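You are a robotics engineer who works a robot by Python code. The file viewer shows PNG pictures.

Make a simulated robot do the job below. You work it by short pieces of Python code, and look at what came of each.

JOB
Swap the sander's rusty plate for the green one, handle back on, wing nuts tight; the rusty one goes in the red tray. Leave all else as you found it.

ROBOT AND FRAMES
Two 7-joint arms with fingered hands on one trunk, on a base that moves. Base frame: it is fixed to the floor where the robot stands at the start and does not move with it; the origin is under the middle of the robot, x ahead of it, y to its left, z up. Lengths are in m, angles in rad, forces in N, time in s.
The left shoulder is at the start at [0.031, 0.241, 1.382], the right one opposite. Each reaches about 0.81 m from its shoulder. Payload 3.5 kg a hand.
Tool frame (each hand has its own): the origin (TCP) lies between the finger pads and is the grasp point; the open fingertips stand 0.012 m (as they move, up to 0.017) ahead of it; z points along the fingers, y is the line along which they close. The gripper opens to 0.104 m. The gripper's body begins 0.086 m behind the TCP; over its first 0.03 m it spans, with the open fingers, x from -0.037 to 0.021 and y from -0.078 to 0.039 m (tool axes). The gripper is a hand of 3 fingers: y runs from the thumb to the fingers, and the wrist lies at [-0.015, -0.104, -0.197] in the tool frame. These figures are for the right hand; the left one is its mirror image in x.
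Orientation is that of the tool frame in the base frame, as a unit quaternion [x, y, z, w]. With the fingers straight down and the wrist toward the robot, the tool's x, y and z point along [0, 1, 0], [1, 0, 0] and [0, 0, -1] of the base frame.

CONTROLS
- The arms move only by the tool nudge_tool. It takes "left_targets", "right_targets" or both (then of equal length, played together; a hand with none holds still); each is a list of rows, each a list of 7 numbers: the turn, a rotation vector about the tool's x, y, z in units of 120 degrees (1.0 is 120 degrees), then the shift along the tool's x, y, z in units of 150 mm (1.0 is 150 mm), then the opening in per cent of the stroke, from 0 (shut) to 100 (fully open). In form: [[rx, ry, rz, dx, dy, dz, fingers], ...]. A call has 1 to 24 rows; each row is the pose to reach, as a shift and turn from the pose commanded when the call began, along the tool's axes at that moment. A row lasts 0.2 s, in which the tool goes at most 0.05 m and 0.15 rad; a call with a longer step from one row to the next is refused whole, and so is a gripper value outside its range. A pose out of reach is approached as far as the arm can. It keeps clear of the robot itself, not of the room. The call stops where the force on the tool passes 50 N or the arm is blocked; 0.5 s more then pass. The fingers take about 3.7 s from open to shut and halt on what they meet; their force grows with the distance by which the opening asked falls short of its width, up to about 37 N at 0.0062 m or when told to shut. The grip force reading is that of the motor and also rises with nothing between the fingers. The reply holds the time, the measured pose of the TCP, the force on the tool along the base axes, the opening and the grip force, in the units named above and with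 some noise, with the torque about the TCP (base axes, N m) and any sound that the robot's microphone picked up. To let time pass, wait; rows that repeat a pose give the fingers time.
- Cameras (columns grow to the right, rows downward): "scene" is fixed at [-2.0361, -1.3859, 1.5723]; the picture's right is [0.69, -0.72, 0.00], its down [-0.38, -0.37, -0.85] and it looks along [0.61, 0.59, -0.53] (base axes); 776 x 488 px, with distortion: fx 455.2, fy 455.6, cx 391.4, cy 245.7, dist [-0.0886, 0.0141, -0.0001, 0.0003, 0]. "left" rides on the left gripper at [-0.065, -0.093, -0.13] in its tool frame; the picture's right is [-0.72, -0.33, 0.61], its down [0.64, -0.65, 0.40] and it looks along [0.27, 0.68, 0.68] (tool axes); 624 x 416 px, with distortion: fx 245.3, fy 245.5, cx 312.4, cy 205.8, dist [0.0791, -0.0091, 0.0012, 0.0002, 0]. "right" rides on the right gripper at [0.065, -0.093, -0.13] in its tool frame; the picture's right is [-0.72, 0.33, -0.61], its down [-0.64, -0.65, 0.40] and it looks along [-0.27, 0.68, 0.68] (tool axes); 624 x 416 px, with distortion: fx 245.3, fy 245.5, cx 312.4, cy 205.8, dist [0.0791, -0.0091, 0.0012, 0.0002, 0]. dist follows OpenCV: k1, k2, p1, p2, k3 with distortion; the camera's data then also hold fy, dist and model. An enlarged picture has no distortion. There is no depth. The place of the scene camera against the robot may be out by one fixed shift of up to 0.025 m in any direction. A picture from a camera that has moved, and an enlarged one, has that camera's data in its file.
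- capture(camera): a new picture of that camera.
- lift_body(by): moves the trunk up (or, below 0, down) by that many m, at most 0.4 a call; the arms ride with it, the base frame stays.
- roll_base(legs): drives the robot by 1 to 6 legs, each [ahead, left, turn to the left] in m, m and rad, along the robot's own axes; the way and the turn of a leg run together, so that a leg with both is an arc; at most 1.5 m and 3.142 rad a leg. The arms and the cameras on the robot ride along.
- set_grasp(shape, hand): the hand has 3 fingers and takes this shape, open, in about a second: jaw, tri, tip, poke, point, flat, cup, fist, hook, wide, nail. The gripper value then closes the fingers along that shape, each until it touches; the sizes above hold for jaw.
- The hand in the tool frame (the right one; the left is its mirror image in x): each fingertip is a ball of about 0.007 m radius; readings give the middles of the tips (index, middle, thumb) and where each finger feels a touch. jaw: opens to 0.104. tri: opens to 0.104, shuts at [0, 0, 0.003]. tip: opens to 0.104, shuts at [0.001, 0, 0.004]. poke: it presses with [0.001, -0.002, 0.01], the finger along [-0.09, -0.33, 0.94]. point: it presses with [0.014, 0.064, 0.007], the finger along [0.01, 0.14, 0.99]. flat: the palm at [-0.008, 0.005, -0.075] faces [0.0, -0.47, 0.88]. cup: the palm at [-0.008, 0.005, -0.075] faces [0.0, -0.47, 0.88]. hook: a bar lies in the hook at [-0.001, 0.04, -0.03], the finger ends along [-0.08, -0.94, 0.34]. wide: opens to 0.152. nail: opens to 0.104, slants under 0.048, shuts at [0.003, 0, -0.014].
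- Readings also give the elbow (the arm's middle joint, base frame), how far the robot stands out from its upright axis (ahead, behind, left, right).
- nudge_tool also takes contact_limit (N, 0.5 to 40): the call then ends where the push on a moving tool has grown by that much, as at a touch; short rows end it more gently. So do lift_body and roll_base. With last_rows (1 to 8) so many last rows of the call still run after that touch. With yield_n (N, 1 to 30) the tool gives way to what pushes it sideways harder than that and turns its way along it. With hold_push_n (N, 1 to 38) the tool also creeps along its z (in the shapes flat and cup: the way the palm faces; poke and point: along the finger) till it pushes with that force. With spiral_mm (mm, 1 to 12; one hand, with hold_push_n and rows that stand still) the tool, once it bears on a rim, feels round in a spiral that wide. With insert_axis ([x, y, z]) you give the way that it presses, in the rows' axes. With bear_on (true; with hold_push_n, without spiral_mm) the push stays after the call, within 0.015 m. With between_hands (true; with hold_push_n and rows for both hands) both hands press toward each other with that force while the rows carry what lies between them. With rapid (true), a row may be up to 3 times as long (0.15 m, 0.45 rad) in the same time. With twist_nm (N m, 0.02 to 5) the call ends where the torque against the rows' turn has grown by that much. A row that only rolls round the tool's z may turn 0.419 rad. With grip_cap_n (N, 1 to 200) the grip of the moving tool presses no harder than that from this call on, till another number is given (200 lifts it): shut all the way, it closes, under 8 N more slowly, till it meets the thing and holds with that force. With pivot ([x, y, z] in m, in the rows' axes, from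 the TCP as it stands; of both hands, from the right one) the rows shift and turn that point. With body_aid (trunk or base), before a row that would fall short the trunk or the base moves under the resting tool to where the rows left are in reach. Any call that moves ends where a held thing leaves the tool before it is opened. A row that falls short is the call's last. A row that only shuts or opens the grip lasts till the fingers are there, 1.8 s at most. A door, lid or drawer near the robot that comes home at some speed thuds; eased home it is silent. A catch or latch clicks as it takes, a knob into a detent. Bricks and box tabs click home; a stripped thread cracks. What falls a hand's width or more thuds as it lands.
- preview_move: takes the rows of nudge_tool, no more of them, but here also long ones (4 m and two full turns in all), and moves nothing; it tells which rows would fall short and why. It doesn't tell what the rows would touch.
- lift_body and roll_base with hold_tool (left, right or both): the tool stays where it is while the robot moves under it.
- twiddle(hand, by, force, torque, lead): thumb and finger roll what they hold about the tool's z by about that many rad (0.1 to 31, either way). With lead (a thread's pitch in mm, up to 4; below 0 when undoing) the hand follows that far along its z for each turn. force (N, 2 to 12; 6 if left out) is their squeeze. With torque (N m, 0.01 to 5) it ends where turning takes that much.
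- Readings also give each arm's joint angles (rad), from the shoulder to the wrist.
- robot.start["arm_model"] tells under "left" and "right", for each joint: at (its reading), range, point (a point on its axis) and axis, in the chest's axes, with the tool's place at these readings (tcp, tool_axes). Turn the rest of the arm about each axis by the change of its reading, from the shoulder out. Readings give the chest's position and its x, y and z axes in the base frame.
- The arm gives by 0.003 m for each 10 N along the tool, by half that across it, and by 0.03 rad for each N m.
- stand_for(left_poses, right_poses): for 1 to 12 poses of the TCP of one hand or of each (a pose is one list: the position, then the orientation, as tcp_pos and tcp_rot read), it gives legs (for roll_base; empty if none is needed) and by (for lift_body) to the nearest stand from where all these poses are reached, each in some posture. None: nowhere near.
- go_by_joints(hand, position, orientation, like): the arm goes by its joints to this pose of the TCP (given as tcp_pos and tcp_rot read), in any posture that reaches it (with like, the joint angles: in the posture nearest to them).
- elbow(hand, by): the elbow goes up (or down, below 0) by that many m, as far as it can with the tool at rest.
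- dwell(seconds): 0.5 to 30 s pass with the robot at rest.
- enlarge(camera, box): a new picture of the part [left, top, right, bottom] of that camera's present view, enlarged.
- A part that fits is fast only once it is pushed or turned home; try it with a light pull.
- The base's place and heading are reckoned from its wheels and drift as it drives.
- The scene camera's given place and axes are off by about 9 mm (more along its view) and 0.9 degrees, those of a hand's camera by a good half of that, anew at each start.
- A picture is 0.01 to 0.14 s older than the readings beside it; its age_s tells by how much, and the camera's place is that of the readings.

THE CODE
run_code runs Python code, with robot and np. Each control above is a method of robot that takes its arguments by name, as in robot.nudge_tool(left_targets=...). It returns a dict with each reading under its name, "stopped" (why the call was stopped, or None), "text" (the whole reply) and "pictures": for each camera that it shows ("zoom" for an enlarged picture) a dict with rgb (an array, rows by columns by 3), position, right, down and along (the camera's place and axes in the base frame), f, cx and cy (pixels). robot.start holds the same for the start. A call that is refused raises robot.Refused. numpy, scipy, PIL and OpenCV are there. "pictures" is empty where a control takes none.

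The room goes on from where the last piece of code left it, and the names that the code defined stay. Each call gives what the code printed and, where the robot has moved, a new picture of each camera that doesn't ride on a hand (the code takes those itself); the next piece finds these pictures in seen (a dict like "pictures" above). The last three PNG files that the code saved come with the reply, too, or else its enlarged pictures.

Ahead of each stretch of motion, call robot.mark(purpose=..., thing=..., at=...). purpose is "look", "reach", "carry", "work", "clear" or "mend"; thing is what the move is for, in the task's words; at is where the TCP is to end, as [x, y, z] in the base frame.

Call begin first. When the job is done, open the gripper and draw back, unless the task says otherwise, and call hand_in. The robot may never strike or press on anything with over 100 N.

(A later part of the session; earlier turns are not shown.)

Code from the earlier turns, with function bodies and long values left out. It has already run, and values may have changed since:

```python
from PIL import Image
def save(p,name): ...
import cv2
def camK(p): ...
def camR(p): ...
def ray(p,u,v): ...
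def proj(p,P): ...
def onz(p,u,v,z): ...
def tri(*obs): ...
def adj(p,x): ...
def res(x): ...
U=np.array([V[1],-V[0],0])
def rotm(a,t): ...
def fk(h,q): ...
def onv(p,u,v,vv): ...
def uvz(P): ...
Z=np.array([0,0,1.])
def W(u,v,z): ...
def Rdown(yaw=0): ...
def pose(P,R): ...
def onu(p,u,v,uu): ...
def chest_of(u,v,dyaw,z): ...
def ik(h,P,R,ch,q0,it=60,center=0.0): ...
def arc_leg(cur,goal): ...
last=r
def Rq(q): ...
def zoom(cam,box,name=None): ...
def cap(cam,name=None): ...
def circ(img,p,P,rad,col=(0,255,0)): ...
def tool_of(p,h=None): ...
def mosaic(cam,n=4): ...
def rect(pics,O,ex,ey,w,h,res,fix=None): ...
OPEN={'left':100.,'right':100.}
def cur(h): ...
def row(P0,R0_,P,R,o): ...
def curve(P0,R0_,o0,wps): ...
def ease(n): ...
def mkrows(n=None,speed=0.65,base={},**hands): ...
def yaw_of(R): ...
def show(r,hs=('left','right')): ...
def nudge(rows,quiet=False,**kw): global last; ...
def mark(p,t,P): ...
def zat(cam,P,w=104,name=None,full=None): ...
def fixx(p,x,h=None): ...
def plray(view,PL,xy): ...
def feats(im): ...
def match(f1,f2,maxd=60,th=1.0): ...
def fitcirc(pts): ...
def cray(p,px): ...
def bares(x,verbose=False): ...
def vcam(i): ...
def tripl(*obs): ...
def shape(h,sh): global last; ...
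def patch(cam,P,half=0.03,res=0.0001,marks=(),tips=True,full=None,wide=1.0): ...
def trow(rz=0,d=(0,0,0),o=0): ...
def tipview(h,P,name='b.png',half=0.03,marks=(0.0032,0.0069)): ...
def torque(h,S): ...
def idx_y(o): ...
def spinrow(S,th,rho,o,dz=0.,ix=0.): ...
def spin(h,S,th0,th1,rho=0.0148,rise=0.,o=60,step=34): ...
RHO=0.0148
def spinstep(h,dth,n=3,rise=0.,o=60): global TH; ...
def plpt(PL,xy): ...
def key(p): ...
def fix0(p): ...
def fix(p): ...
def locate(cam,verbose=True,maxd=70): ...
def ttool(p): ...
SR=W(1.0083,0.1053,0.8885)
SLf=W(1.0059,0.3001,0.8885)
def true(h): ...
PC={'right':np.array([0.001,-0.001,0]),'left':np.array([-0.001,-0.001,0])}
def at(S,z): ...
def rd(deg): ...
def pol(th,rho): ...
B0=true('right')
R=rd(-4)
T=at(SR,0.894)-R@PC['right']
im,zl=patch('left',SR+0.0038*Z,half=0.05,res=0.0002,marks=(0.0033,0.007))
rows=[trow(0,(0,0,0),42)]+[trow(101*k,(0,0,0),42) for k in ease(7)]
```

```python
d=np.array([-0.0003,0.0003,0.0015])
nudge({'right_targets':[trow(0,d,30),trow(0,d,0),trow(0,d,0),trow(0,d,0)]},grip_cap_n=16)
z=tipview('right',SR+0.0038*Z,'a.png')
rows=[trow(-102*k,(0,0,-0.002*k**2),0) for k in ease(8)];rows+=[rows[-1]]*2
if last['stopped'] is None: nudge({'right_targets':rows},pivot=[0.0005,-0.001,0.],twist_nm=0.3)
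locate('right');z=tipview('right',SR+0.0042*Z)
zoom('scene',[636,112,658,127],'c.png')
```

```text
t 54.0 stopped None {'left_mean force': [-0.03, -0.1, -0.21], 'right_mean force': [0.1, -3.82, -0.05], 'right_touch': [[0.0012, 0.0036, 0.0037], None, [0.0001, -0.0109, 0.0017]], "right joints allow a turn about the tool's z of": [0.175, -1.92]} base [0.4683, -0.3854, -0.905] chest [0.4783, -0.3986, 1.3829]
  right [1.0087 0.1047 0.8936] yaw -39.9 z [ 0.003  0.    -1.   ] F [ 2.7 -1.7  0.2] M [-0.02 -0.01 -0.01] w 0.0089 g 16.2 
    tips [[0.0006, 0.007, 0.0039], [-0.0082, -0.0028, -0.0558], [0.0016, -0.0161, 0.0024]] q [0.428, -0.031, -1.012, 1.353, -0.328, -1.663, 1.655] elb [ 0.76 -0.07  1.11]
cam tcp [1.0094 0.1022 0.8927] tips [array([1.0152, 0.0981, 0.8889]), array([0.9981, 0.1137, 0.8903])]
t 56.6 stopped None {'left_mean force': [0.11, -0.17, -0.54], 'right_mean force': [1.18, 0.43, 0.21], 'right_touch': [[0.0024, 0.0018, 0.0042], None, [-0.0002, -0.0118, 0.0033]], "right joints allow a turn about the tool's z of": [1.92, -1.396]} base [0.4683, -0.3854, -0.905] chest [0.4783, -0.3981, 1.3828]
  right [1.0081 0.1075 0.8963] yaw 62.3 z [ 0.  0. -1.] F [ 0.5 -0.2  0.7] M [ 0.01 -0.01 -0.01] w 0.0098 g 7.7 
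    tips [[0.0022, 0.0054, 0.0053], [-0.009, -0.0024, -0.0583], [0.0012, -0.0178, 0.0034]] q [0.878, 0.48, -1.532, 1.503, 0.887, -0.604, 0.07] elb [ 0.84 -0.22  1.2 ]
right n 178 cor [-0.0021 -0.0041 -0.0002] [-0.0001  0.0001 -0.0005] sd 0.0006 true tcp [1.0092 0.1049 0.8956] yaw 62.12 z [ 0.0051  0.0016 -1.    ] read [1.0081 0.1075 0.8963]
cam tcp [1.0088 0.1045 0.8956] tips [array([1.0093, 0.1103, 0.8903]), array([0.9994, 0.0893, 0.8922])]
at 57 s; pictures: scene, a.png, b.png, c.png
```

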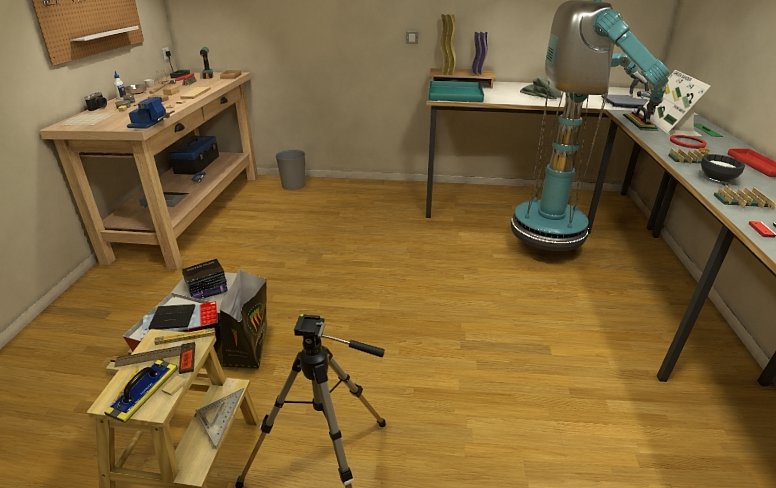

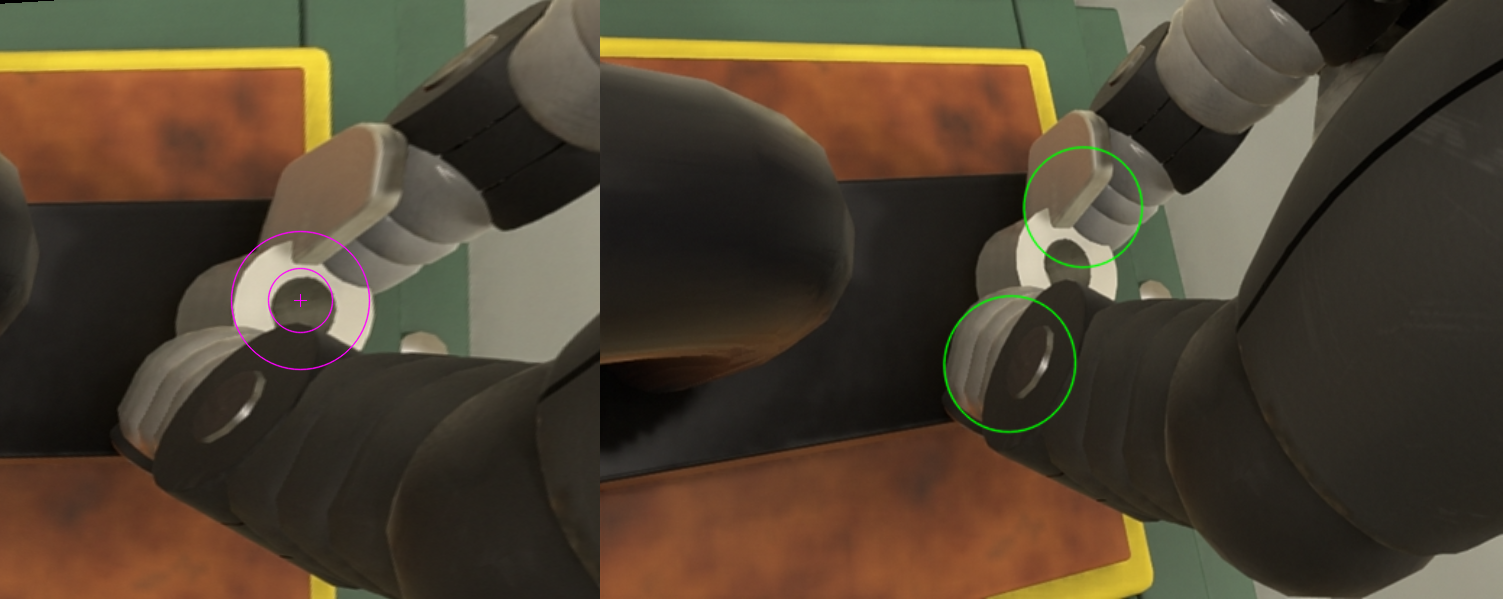

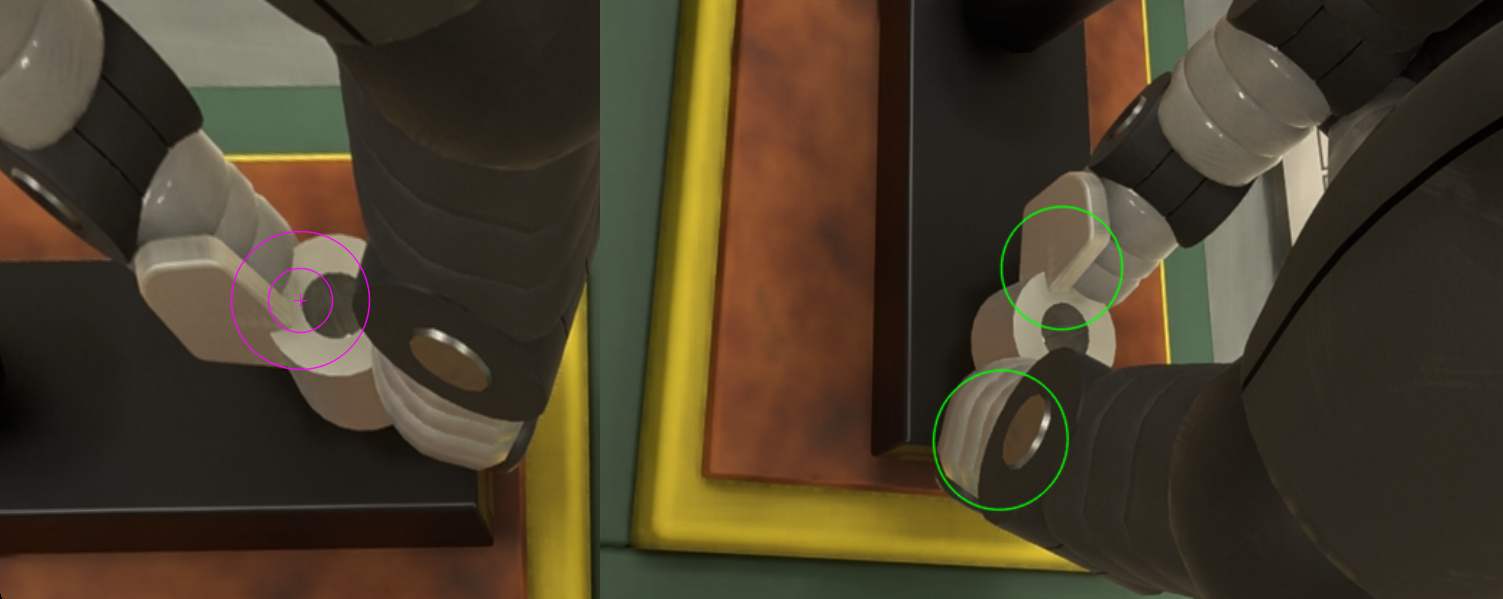

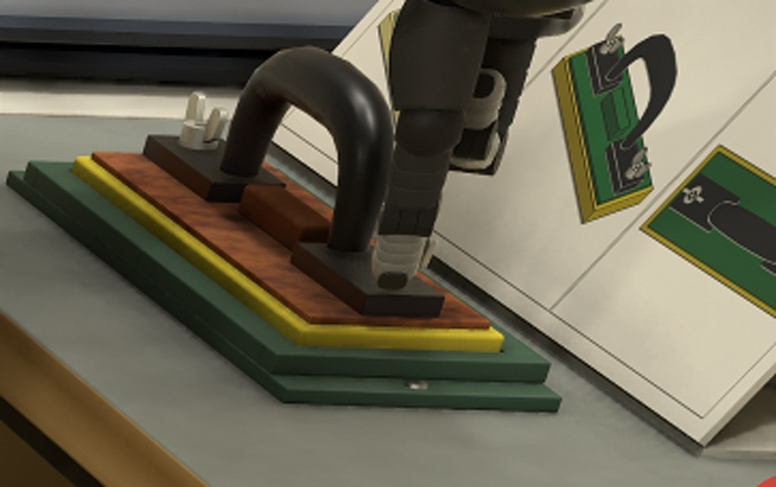

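```python
B0=true('right');R=B0[1];PARK=W(0.975,-0.005,0.85)
mark('carry','right wing nut',at(PARK,0.862))
nudge(mkrows(n=10,base={'right':B0},right=[(B0[0]+W(0,-0.002,0.014),R,0),(W(0.992,0.04,0.91),R,0),(at(PARK,0.872),rd(62),0)]))
locate('right');T,R=true('right');z=tipview('right',T+R@[0.001,-0.005,0.003])
zoom('scene',[640,115,676,139],'c.png')
```

```text
t 58.9 stopped None {'right_touch': [[0.001, 0.0028, 0.0043], None, [0.0006, -0.0114, 0.0017]], "right joints allow a turn about the tool's z of": [2.618, 0.0]} base [0.4683, -0.3854, -0.905] chest [0.4769, -0.398, 1.3841]
  right [ 0.9751 -0.0034  0.8734] yaw 62.3 z [ 0.  0. -1.] F [-0.3 -0.5 -0.7] M [0.   0.   0.01] w 0.011 g 6.8 
    tips [[0.0015, 0.007, 0.0038], [-0.009, -0.0024, -0.0583], [0.0022, -0.0171, 0.002]] q [0.833, 0.775, -1.604, 1.623, 1.004, -0.422, -0.103] elb [ 0.8  -0.3   1.22]
right n 277 cor [-0.0022 -0.0044 -0.0007] [-0.0012  0.     -0.0008] sd 0.0003 true tcp [ 0.9752 -0.0048  0.8717] yaw 62.16 z [ 0.0059  0.0026 -1.    ] read [ 0.9751 -0.0034  0.8734]
cam tcp [ 0.9758 -0.005   0.872 ] tips [array([0.9777, 0.0019, 0.8682]), array([ 0.9659, -0.0191,  0.8699])]
at 59 s; pictures: scene, b.png, c.png
```

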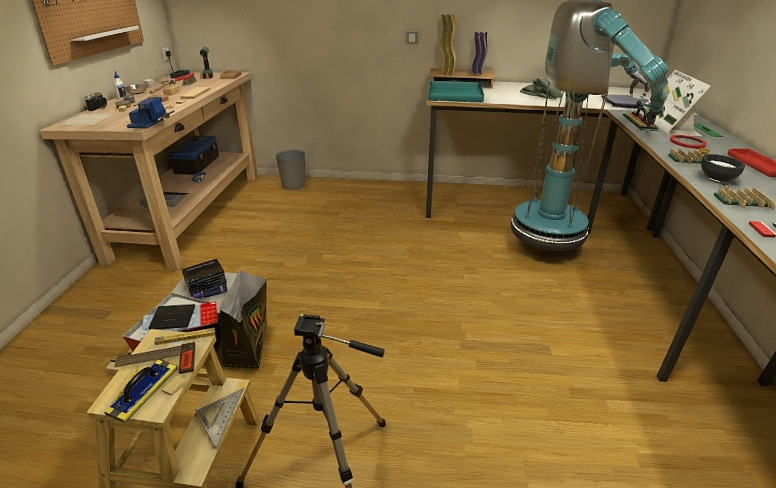

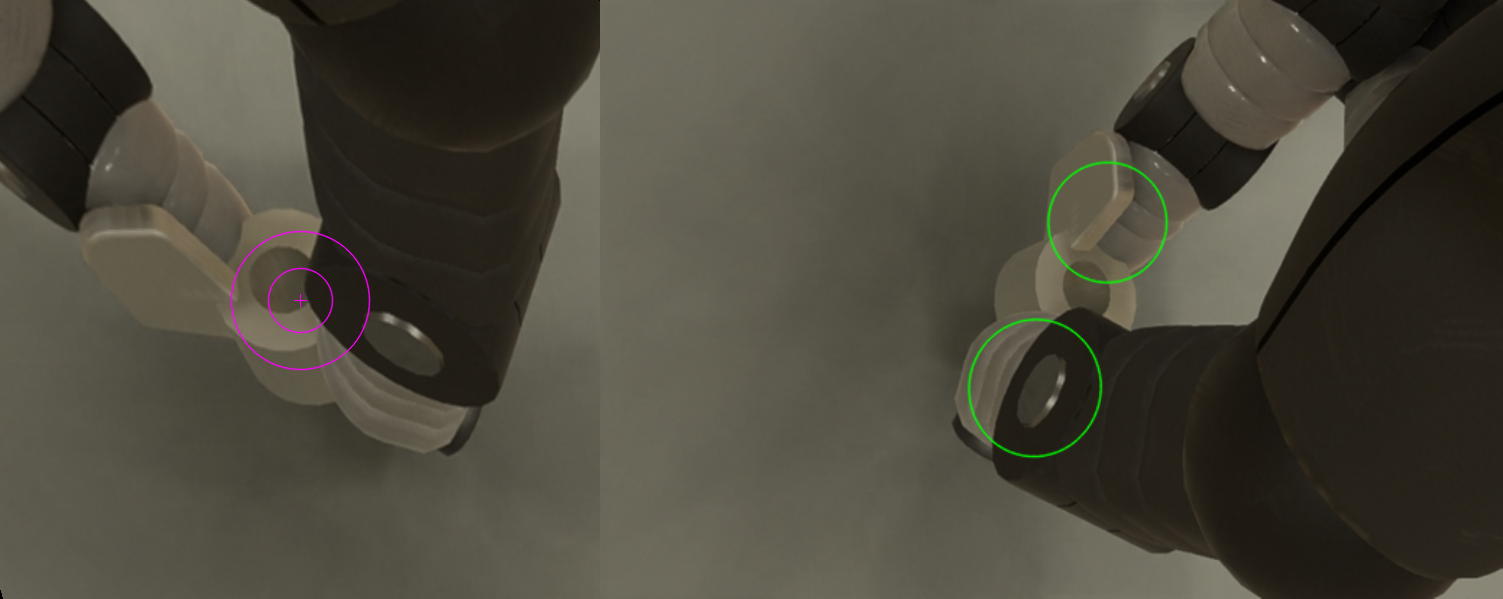

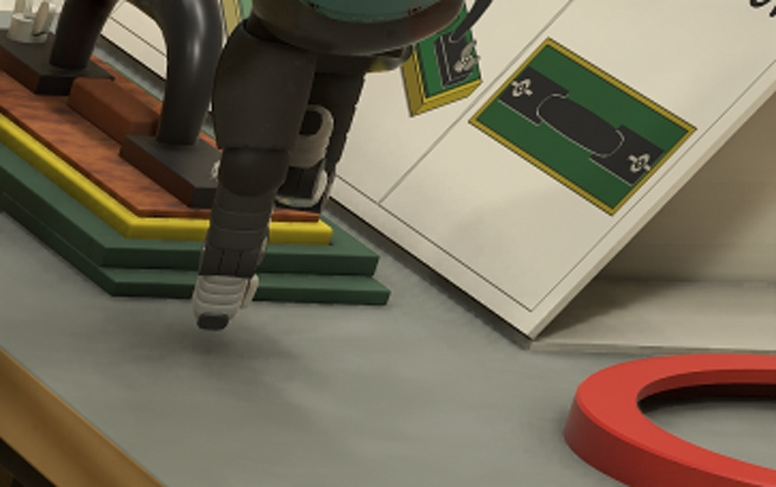

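```python
nudge({'right_targets':[trow(0,(0,0,d),0) for d in (0.003,0.006,0.008,0.009,0.010,0.011,0.012,0.013,0.014,0.015)]},contact_limit=2.0)
locate('right');T,R=true('right');z=tipview('right',T+R@[0.001,-0.003,0.003])
zoom('scene',[640,115,676,139],'c.png')
locate('left');im,zl=patch('left',at(SR,0.8805),half=0.015,res=0.00005,marks=(0.003,));im2,zr=patch('right',at(SR,0.8805),half=0.015,res=0.00005,marks=(0.003,));Image.fromarray(np.hstack([im,im2,cv2.resize(zr['rgb'],(900,im.shape[0]))])).save('a.png')
```

```text
t 61.0 stopped stopped in row 8 (right hand): the force on the tool changed by as much as was asked; the commanded pose now lies on the row's line, as far along as the tool got {'right_touch': [[0.0021, 0.0047, 0.005], None, [0.0013, -0.0128, 0.0017]], "right joints allow a turn about the tool's z of": [2.443, 0.0], 'stopped in row 8 (right hand)': "the force on the tool changed by as much as was asked; the commanded pose now lies on the row's line, as far along as the tool got"} base [0.4683, -0.3854, -0.905] chest [0.4769, -0.3979, 1.3841]
  right [ 0.9752 -0.0042  0.8627] yaw 62.1 z [ 0.002  0.002 -1.   ] F [-1.  -1.   1.5] M [-0.03  0.01 -0.03] w 0.0097 g 9.9 
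    tips [[0.0019, 0.0076, 0.0042], [-0.009, -0.0024, -0.0583], [0.0006, -0.0174, 0.0023]] q [0.826, 0.757, -1.614, 1.583, 1.019, -0.396, -0.126] elb [ 0.8  -0.29  1.22]
right n 277 cor [-0.0032 -0.0043 -0.0004] [-0.0007 -0.0004 -0.0008] sd 0.0003 true tcp [ 0.9757 -0.0051  0.8616] yaw 62.14 z [ 0.006   0.0027 -1.    ] read [ 0.9752 -0.0042  0.8627]
cam tcp [ 0.9757 -0.0048  0.8618] tips [array([0.9776, 0.0028, 0.8576]), array([ 0.9671, -0.0199,  0.8594])]
left n 420 cor [-0.0017  0.0007 -0.    ] [ 0.0004 -0.0004 -0.0011] sd 0.0004 true tcp [1.0021 0.3185 0.9744] yaw 0.03 z [ 0.0001 -0.0006 -1.    ] read [1.001  0.3184 0.9738]
at 61 s; pictures: scene, b.png, c.png
```

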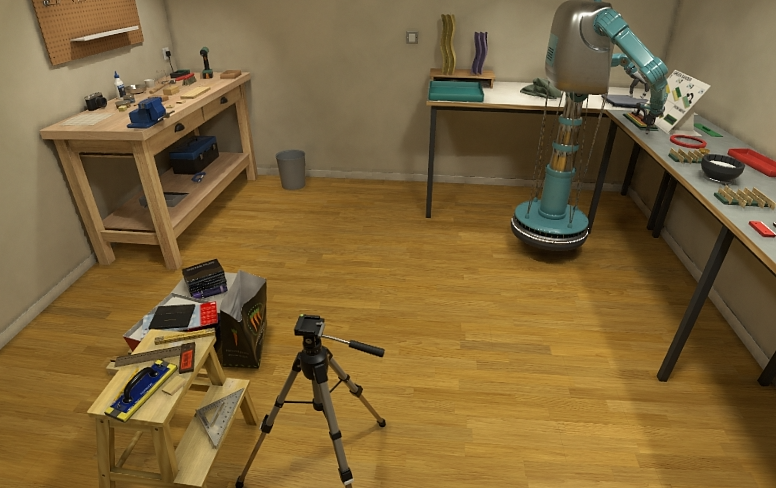

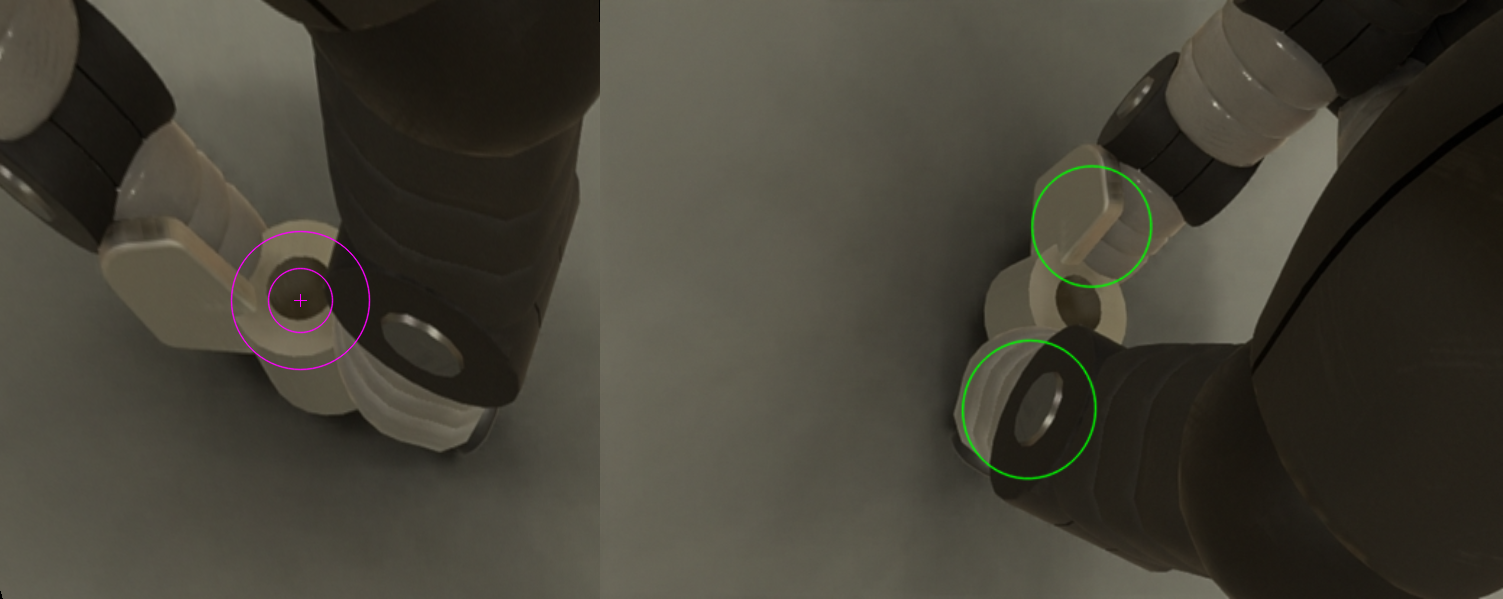

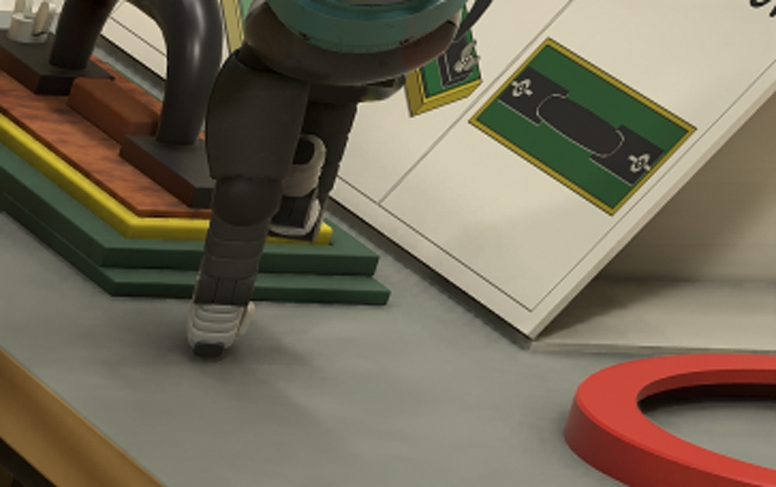

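```python
mark('clear','right wing nut',W(1.0,0.06,0.96))
nudge({'right_targets':[trow(0,(0,0,-0.0005),20),trow(0,(0,0,-0.001),30)]},quiet=True)
z=tipview('right',at(PARK,0.8575))
nudge(mkrows(n=7,right=[(at(PARK,0.895),rd(60),32),(W(1.0,0.06,0.96),rd(30),40)]))
mark('reach','left wing nut',at(SLf,0.8945))
shape('left','tip')
fr=locate('right');save(fr,'c.png');locate('left')
im,zl=patch('left',at(SR,0.8805),half=0.015,res=0.00005,marks=(0.003,));im2,zr=patch('right',at(SR,0.8805),half=0.015,res=0.00005,marks=(0.003,));Image.fromarray(np.hstack([im,im2,cv2.resize(zr['rgb'],(900,im.shape[0]))])).save('a.png')
```

```text
cam tcp [ 0.9738 -0.0047  0.8624] tips [array([0.9844, 0.0157, 0.8584]), array([ 0.962 , -0.0266,  0.8596])]
t 64.9 stopped None {"right joints allow a turn about the tool's z of": [1.571, -3.491]} base [0.4683, -0.3854, -0.905] chest [0.4768, -0.398, 1.3841]
  right [1.0011 0.0602 0.9593] yaw 29.7 z [-0.002 -0.006 -1.   ] F [-0.1  0.5  0.3] M [ 0.01 -0.02  0.04] w 0.0402 g 0.0 
    tips [[0.0005, 0.0286, 0.0047], [-0.0084, -0.0049, -0.0475], [0.0001, -0.0296, 0.0035]] q [0.679, 0.613, -1.251, 1.918, 0.361, -1.077, 0.789] elb [ 0.8  -0.25  1.18]
t 65.8 stopped None {} base [0.4683, -0.3854, -0.905] chest [0.4769, -0.3979, 1.3841]
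  left [1.001  0.3184 0.9738] yaw 0.1 z [-0.002  0.001 -1.   ] F [ 0.1 -0.3 -0.9] M [0.01 0.02 0.01] w 0.0994 g 0.0 
    tips [[-0.0004, 0.0592, 0.002], [0.0089, -0.0033, -0.0454], [-0.0002, -0.0589, 0.0016]] q [0.187, 0.525, -0.611, 2.063, 0.101, -1.365, 0.752] elb [0.69 0.51 1.12]
right n 404 cor [-0.0022 -0.0005 -0.0008] [-0.0012 -0.0003 -0.0015] sd 0.0005 true tcp [1.0006 0.0592 0.9592] yaw 29.72 z [-0.0007 -0.0029 -1.    ] read [1.0008 0.0601 0.9593]
left n 402 cor [-0.0012  0.001   0.0002] [ 0.0004 -0.0005 -0.0009] sd 0.0004 true tcp [1.0021 0.3185 0.9745] yaw 0.04 z [-0.0005 -0.0005 -1.    ] read [1.001  0.3184 0.9738]
at 66 s; pictures: scene, b.png, c.png
```

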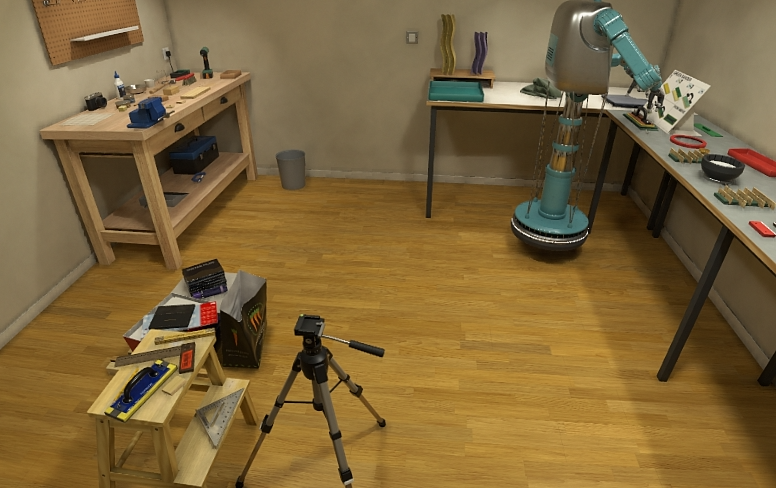

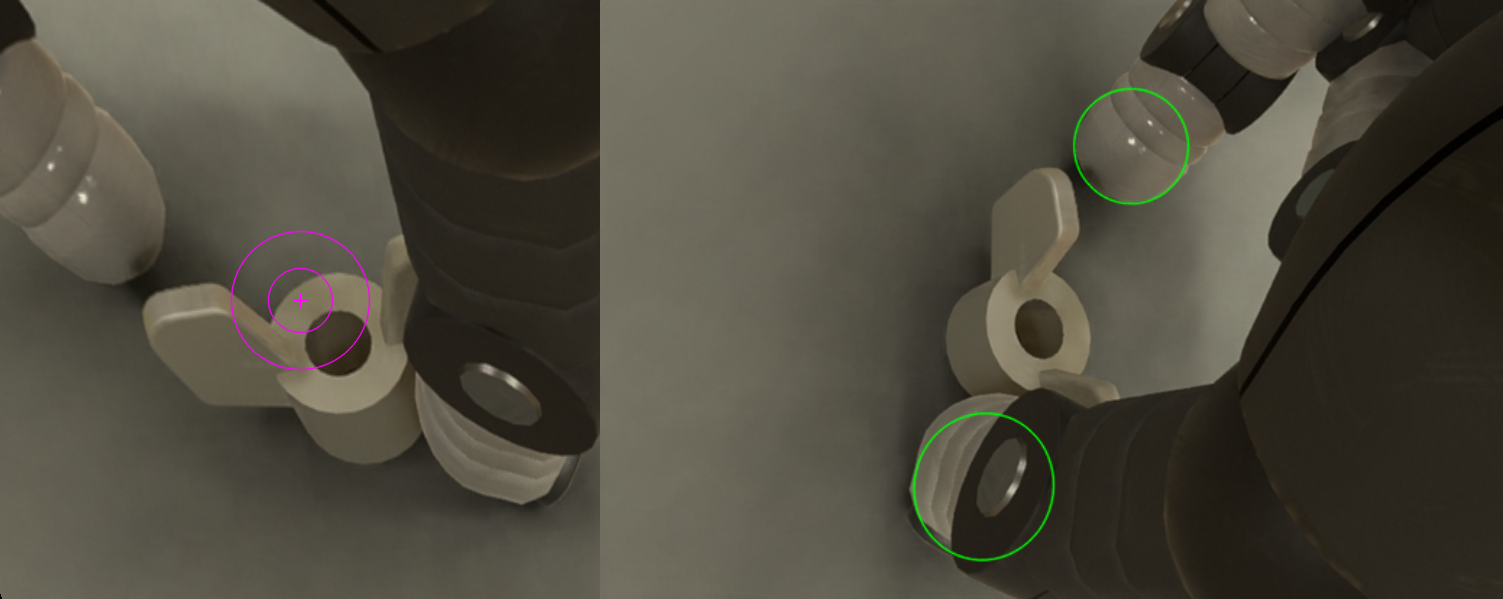

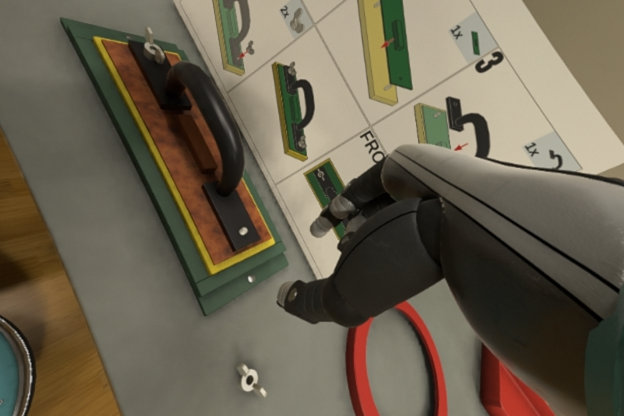

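```python
Image.fromarray(np.hstack([im,im2])).save('a.png');save(zr,'b.png')
i1,_=patch('left',SLf,half=0.02,res=0.00007,marks=(0.0033,0.007));i2,_=patch('right',SLf,half=0.02,res=0.00007,marks=(0.0033,0.007));i3,_=patch('right',W(0.971,-0.009,0.8575),half=0.02,res=0.00007,marks=(0.0033,0.007))
Image.fromarray(np.hstack([i1,i2,i3])).save('c.png')
for h in('left','right'): print(uvz(fix(cap(h))['position']))
```

```text
[0.9127 0.2529 1.1098]
[0.8891 0.0693 1.0896]
at 66 s; pictures: a.png, b.png, c.png
```

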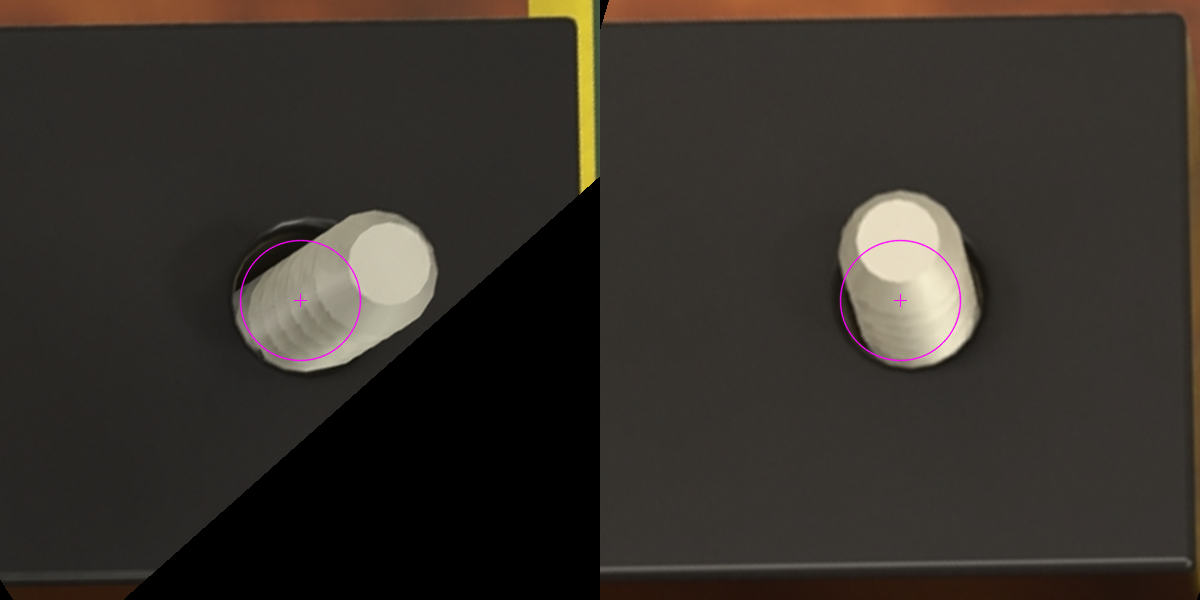

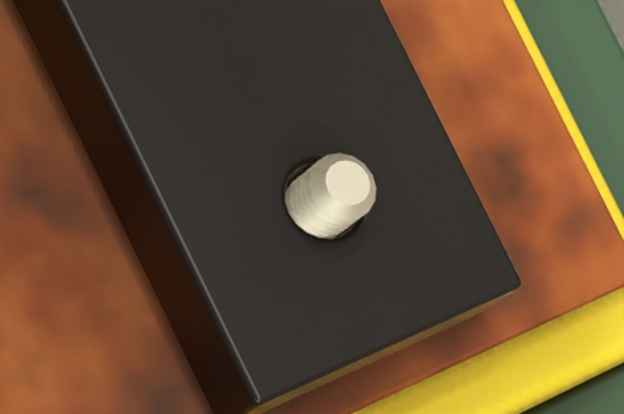

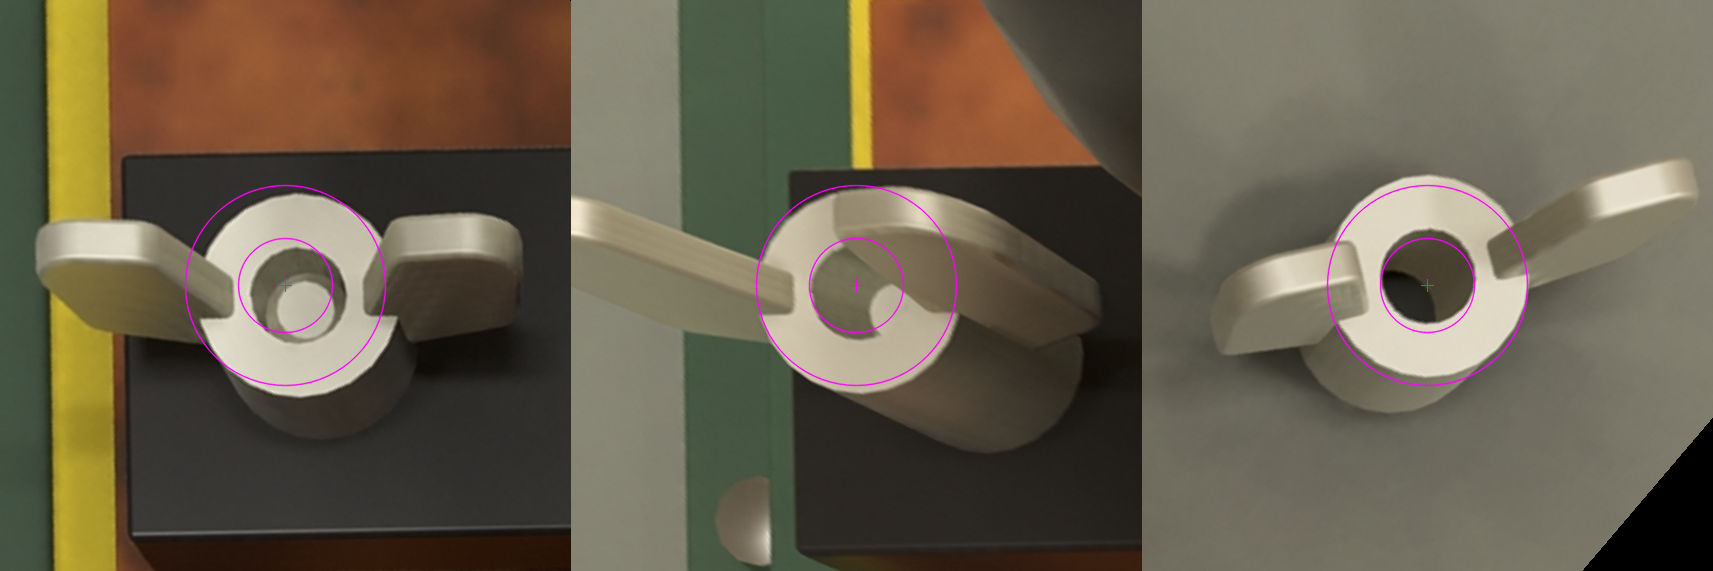

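```python
SR=W(1.0079,0.1044,0.8885);SLf=W(1.0049,0.2990,0.8893);NUT1=W(0.9716,-0.009,0.8575)
B0=true('left');R=rd(0);T=at(SLf,0.8957)+pol(25,RHO)-R@[0,0.040,0]
mark('reach','left wing nut',T)
nudge(mkrows(n=9,base={'left':B0},left=[(T+0.025*Z,R,60),(T,R,60)]))
locate('left');z=tipview('left',SLf)
```

```text
t 68.0 stopped None {"left joints allow a turn about the tool's z of": [4.014, -1.047]} base [0.4683, -0.3854, -0.905] chest [0.4769, -0.3979, 1.3841]
  left [0.9767 0.3055 0.8953] yaw 0.1 z [-0.002  0.001 -1.   ] F [ 0.1 -0.6 -0.1] M [0.01 0.03 0.01] w 0.0627 g 0.1 
    tips [[0.0005, 0.0377, 0.0036], [0.0093, -0.0042, -0.0472], [-0.0006, -0.0387, 0.003]] q [0.068, 0.473, -0.674, 1.892, -0.063, -1.143, 0.819] elb [0.66 0.5  1.11]
left n 162 cor [-0.0006 -0.0005  0.0005] [-0.0003 -0.0008  0.0004] sd 0.0014 true tcp [0.9776 0.3056 0.8953] yaw 0.06 z [-0.0007 -0.     -1.    ] read [0.9767 0.3055 0.8953]
cam tcp [0.9778 0.3063 0.8948] tips [array([1.0155, 0.3069, 0.8911]), array([0.9391, 0.3057, 0.8918])]
at 68 s; pictures: scene, b.png
```

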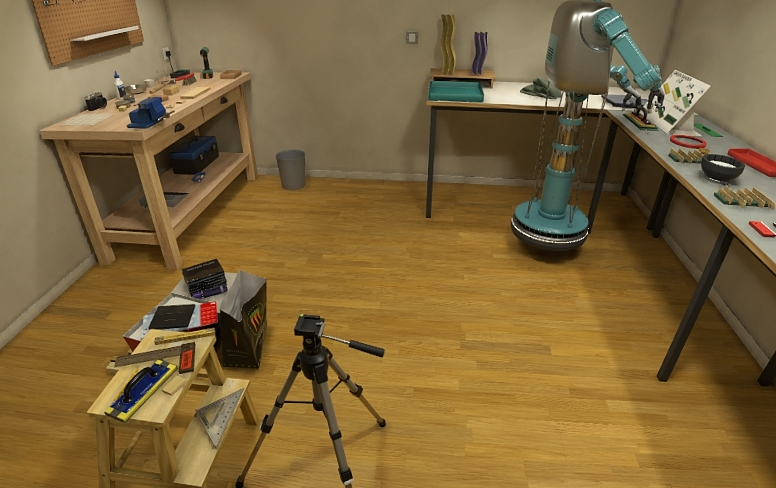

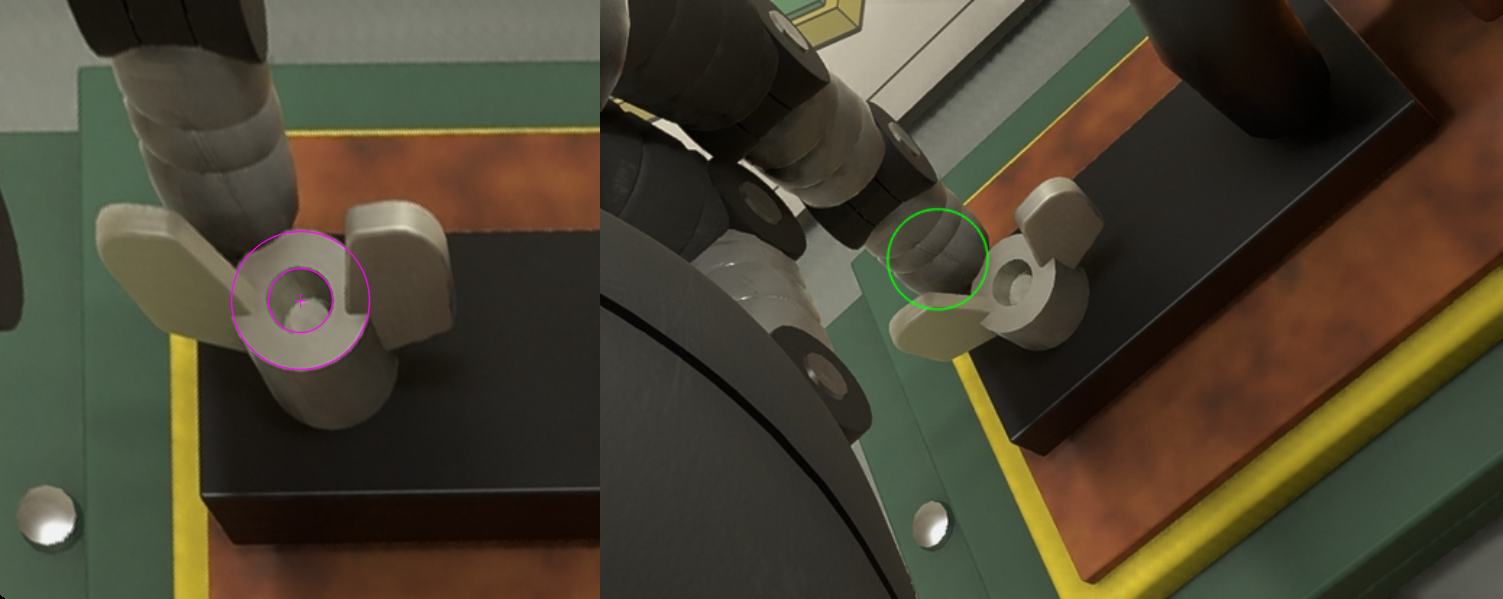

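```python
mark('work','left wing nut',at(SLf,0.8957)+pol(100,RHO)-0.039*U)
T,R=true('left');S=R.T@(SLf-T)
nudge({'left_targets':[trow(0,(S[0]+RHO*np.sin(np.radians(t))-0.0005,S[1]+RHO*np.cos(np.radians(t))-0.0385,0),60) for t in (45,60,72)]},quiet=True);TH=72.
print(last['left_fingertips'][0],uvz(last['left_force']),last.get('left_touch'))
ims=[patch('left',SLf,half=0.025,res=0.000125)[0]]
for k in range(3):
    spinstep('left',11,n=1);ims.append(patch('left',SLf,half=0.025,res=0.000125)[0])
Image.fromarray(np.hstack(ims)).save('a.png')
```

```text
[-0.0002, 0.0397, 0.0042] [ 2.5718 -0.5966 -1.    ] [[-0.0005, 0.0342, 0.0033], None, None]
83.0 [-0.0002  0.0397  0.0042] 0.0004 [ 3.  -0.4  0.1] {'left_touch': [[-0.001, 0.0355, 0.0039], None, None]}
94.0 [-0.0001  0.0392  0.0037] 0.0008 [ 2.5 -0.3 -0.5] {'left_touch': [[-0.0019, 0.0345, 0.0043], None, None]}
105.0 [0.0003 0.0378 0.0041] 0.0022 [ 3.1  0.  -0.8] {'left_touch': [[-0.0032, 0.0337, 0.0036], None, None]}
at 71 s; pictures: scene, a.png
```

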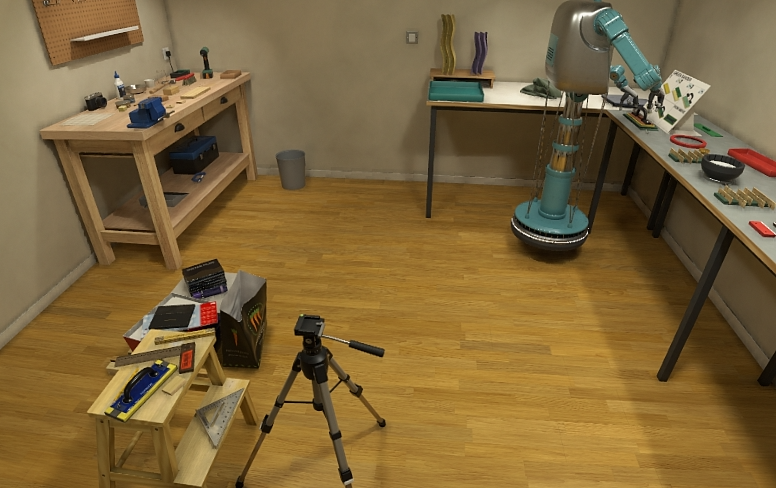

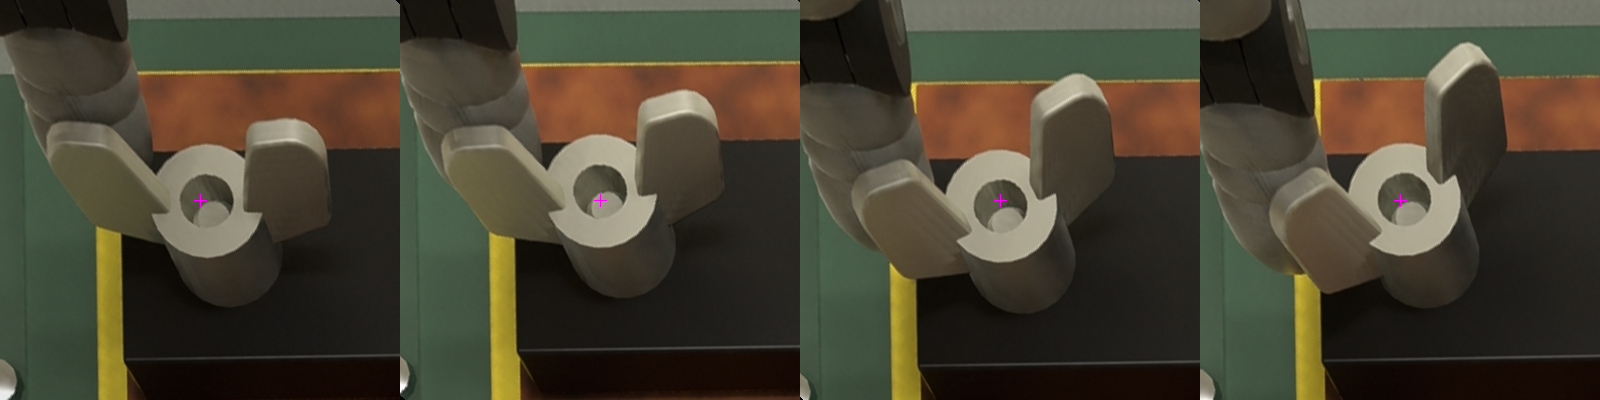

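```python
mark('work','left wing nut',at(SLf,0.8985)+pol(-42,RHO)-0.039*U)
spinstep('left',615,n=19,rise=0.0012)
ims=[patch('left',SLf+0.002*Z,half=0.025,res=0.000125)[0]]
if 'left_touch' in last and last['stopped'] is None:
    spinstep('left',678,n=21,rise=0.0016)
locate('left');z=tipview('left',SLf+0.0037*Z)
locate('right');ims.append(patch('right',SLf+0.0037*Z,half=0.025,res=0.000125,marks=(0.0033,0.007))[0])
Image.fromarray(np.hstack(ims)).save('a.png')
```

```text
720.0 [-0.0002  0.0404  0.0038] 0.0004 [-0.2 -2.4  0. ] {'left_touch': [[0.0051, 0.0405, 0.0044], None, None]}
1398.0 [-0.0013  0.0397  0.0037] 0.0013 [-0.3 -1.8 -0.7] {'left_touch': [[0.0039, 0.0419, 0.0], None, None]}
left n 202 cor [ 0.0003 -0.001   0.0006] [ 0.0002 -0.0007  0.0006] sd 0.0009 true tcp [0.9781 0.2874 0.899 ] yaw -0.07 z [-0.0006 -0.0003 -1.    ] read [0.9775 0.2868 0.8985]
cam tcp [0.9777 0.2882 0.898 ] tips [array([1.0174, 0.2869, 0.8943]), array([0.939 , 0.2876, 0.895 ])]
right n 379 cor [-0.0023 -0.0007 -0.0007] [-0.0011 -0.0003 -0.0015] sd 0.0005 true tcp [1.0005 0.0591 0.9593] yaw 29.72 z [-0.0004 -0.0027 -1.    ] read [1.0008 0.0601 0.9594]
at 80 s; pictures: scene, b.png, a.png
```

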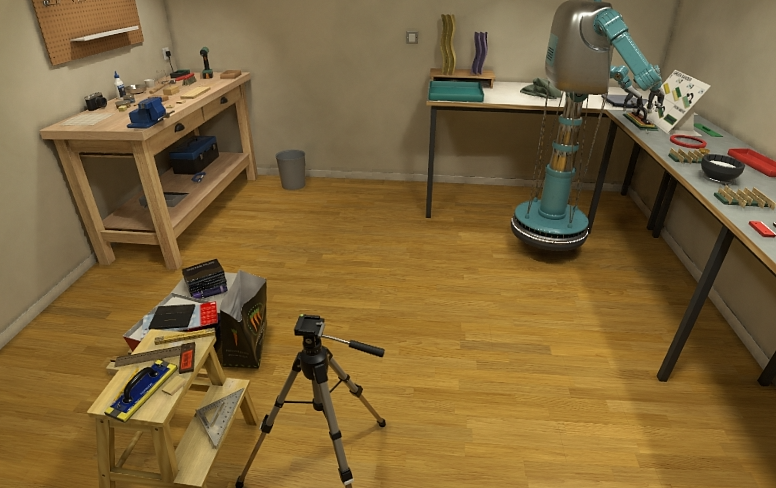

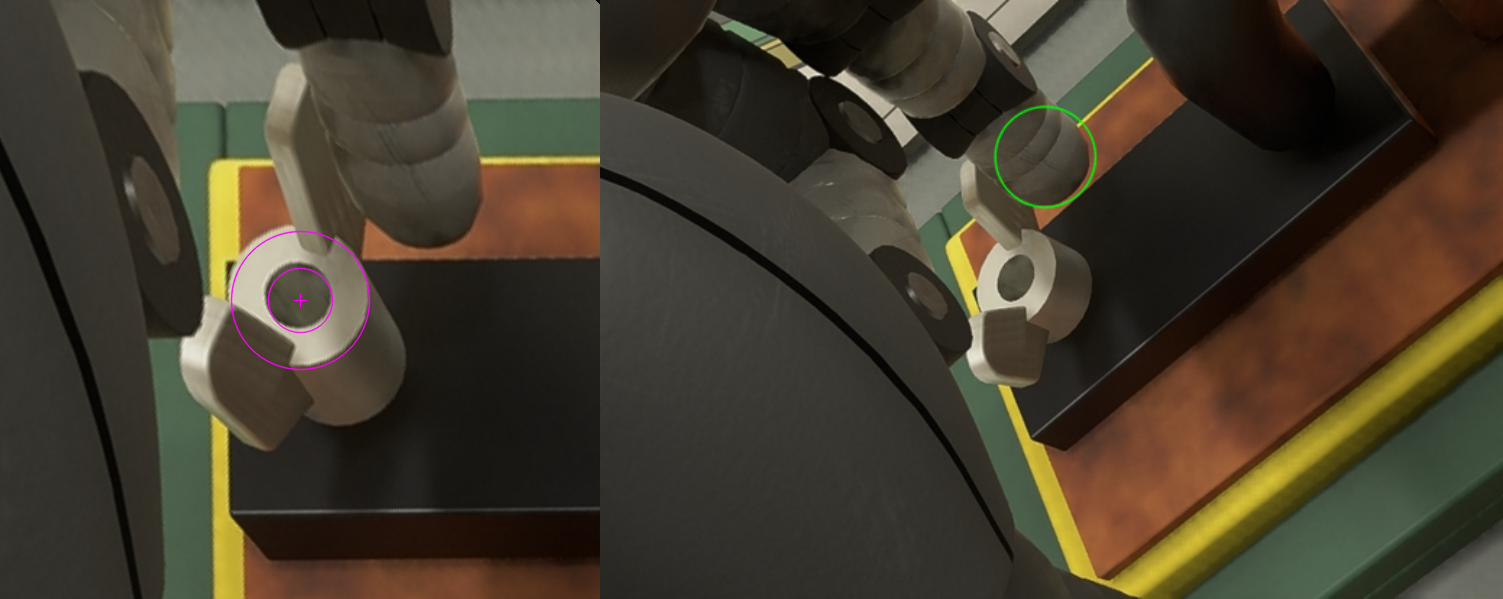

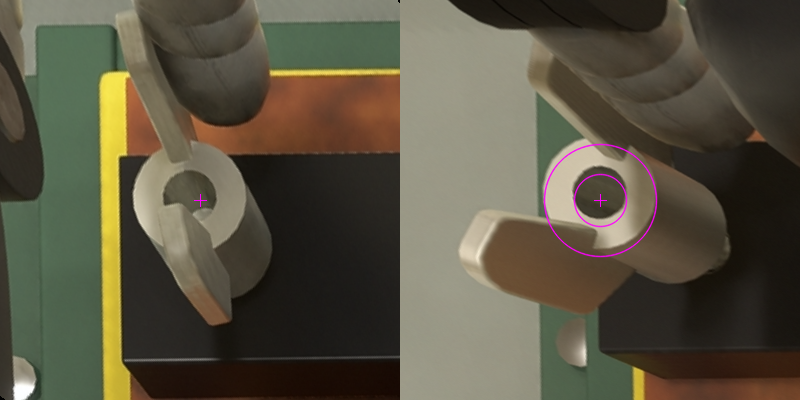

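```python
SLf=W(1.0053,0.2991,0.8893)
B0=true('left');rows=[]
for k in ease(8):
    o=60-25*k**2;R=rd(-52*k);iy=np.interp(o,[35,60],[0.0225,0.0395]);rho=0.0175+0.005*min(1,2*k)
    rows.append(row(*B0,at(SLf,0.899-0.0035*k)+pol(-46-6*min(1,2*k),rho)-R@[0,iy,0],R,o))
mark('reach','left wing nut',at(SLf,0.8955))
nudge({'left_targets':rows})
locate('left');z=tipview('left',SLf+0.0037*Z)
```

```text
t 82.6 stopped None {"left joints allow a turn about the tool's z of": [2.793, -2.094]} base [0.4683, -0.3854, -0.905] chest [0.4776, -0.3969, 1.3842]
  left [1.0053 0.3005 0.894 ] yaw -51.9 z [ 0.006  0.003 -1.   ] F [-0.6 -0.5  0. ] M [ 0.01  0.02 -0.04] w 0.0346 g 0.0 
    tips [[0.0001, 0.0236, 0.0045], [0.0093, -0.0042, -0.0472], [-0.001, -0.0248, 0.0033]] q [0.499, 0.733, -1.028, 1.637, 0.922, -0.698, -0.213] elb [0.75 0.56 1.18]
left n 365 cor [ 0.001   0.0013 -0.0002] [ 0.0005 -0.     -0.0007] sd 0.0004 true tcp [1.006  0.2999 0.8948] yaw -51.81 z [ 0.003   0.0025 -1.    ] read [1.0053 0.3005 0.894 ]
cam tcp [1.0057 0.3    0.8957] tips [array([1.0204, 0.2815, 0.8912]), array([0.9896, 0.3189, 0.8924])]
at 83 s; pictures: scene, b.png
```

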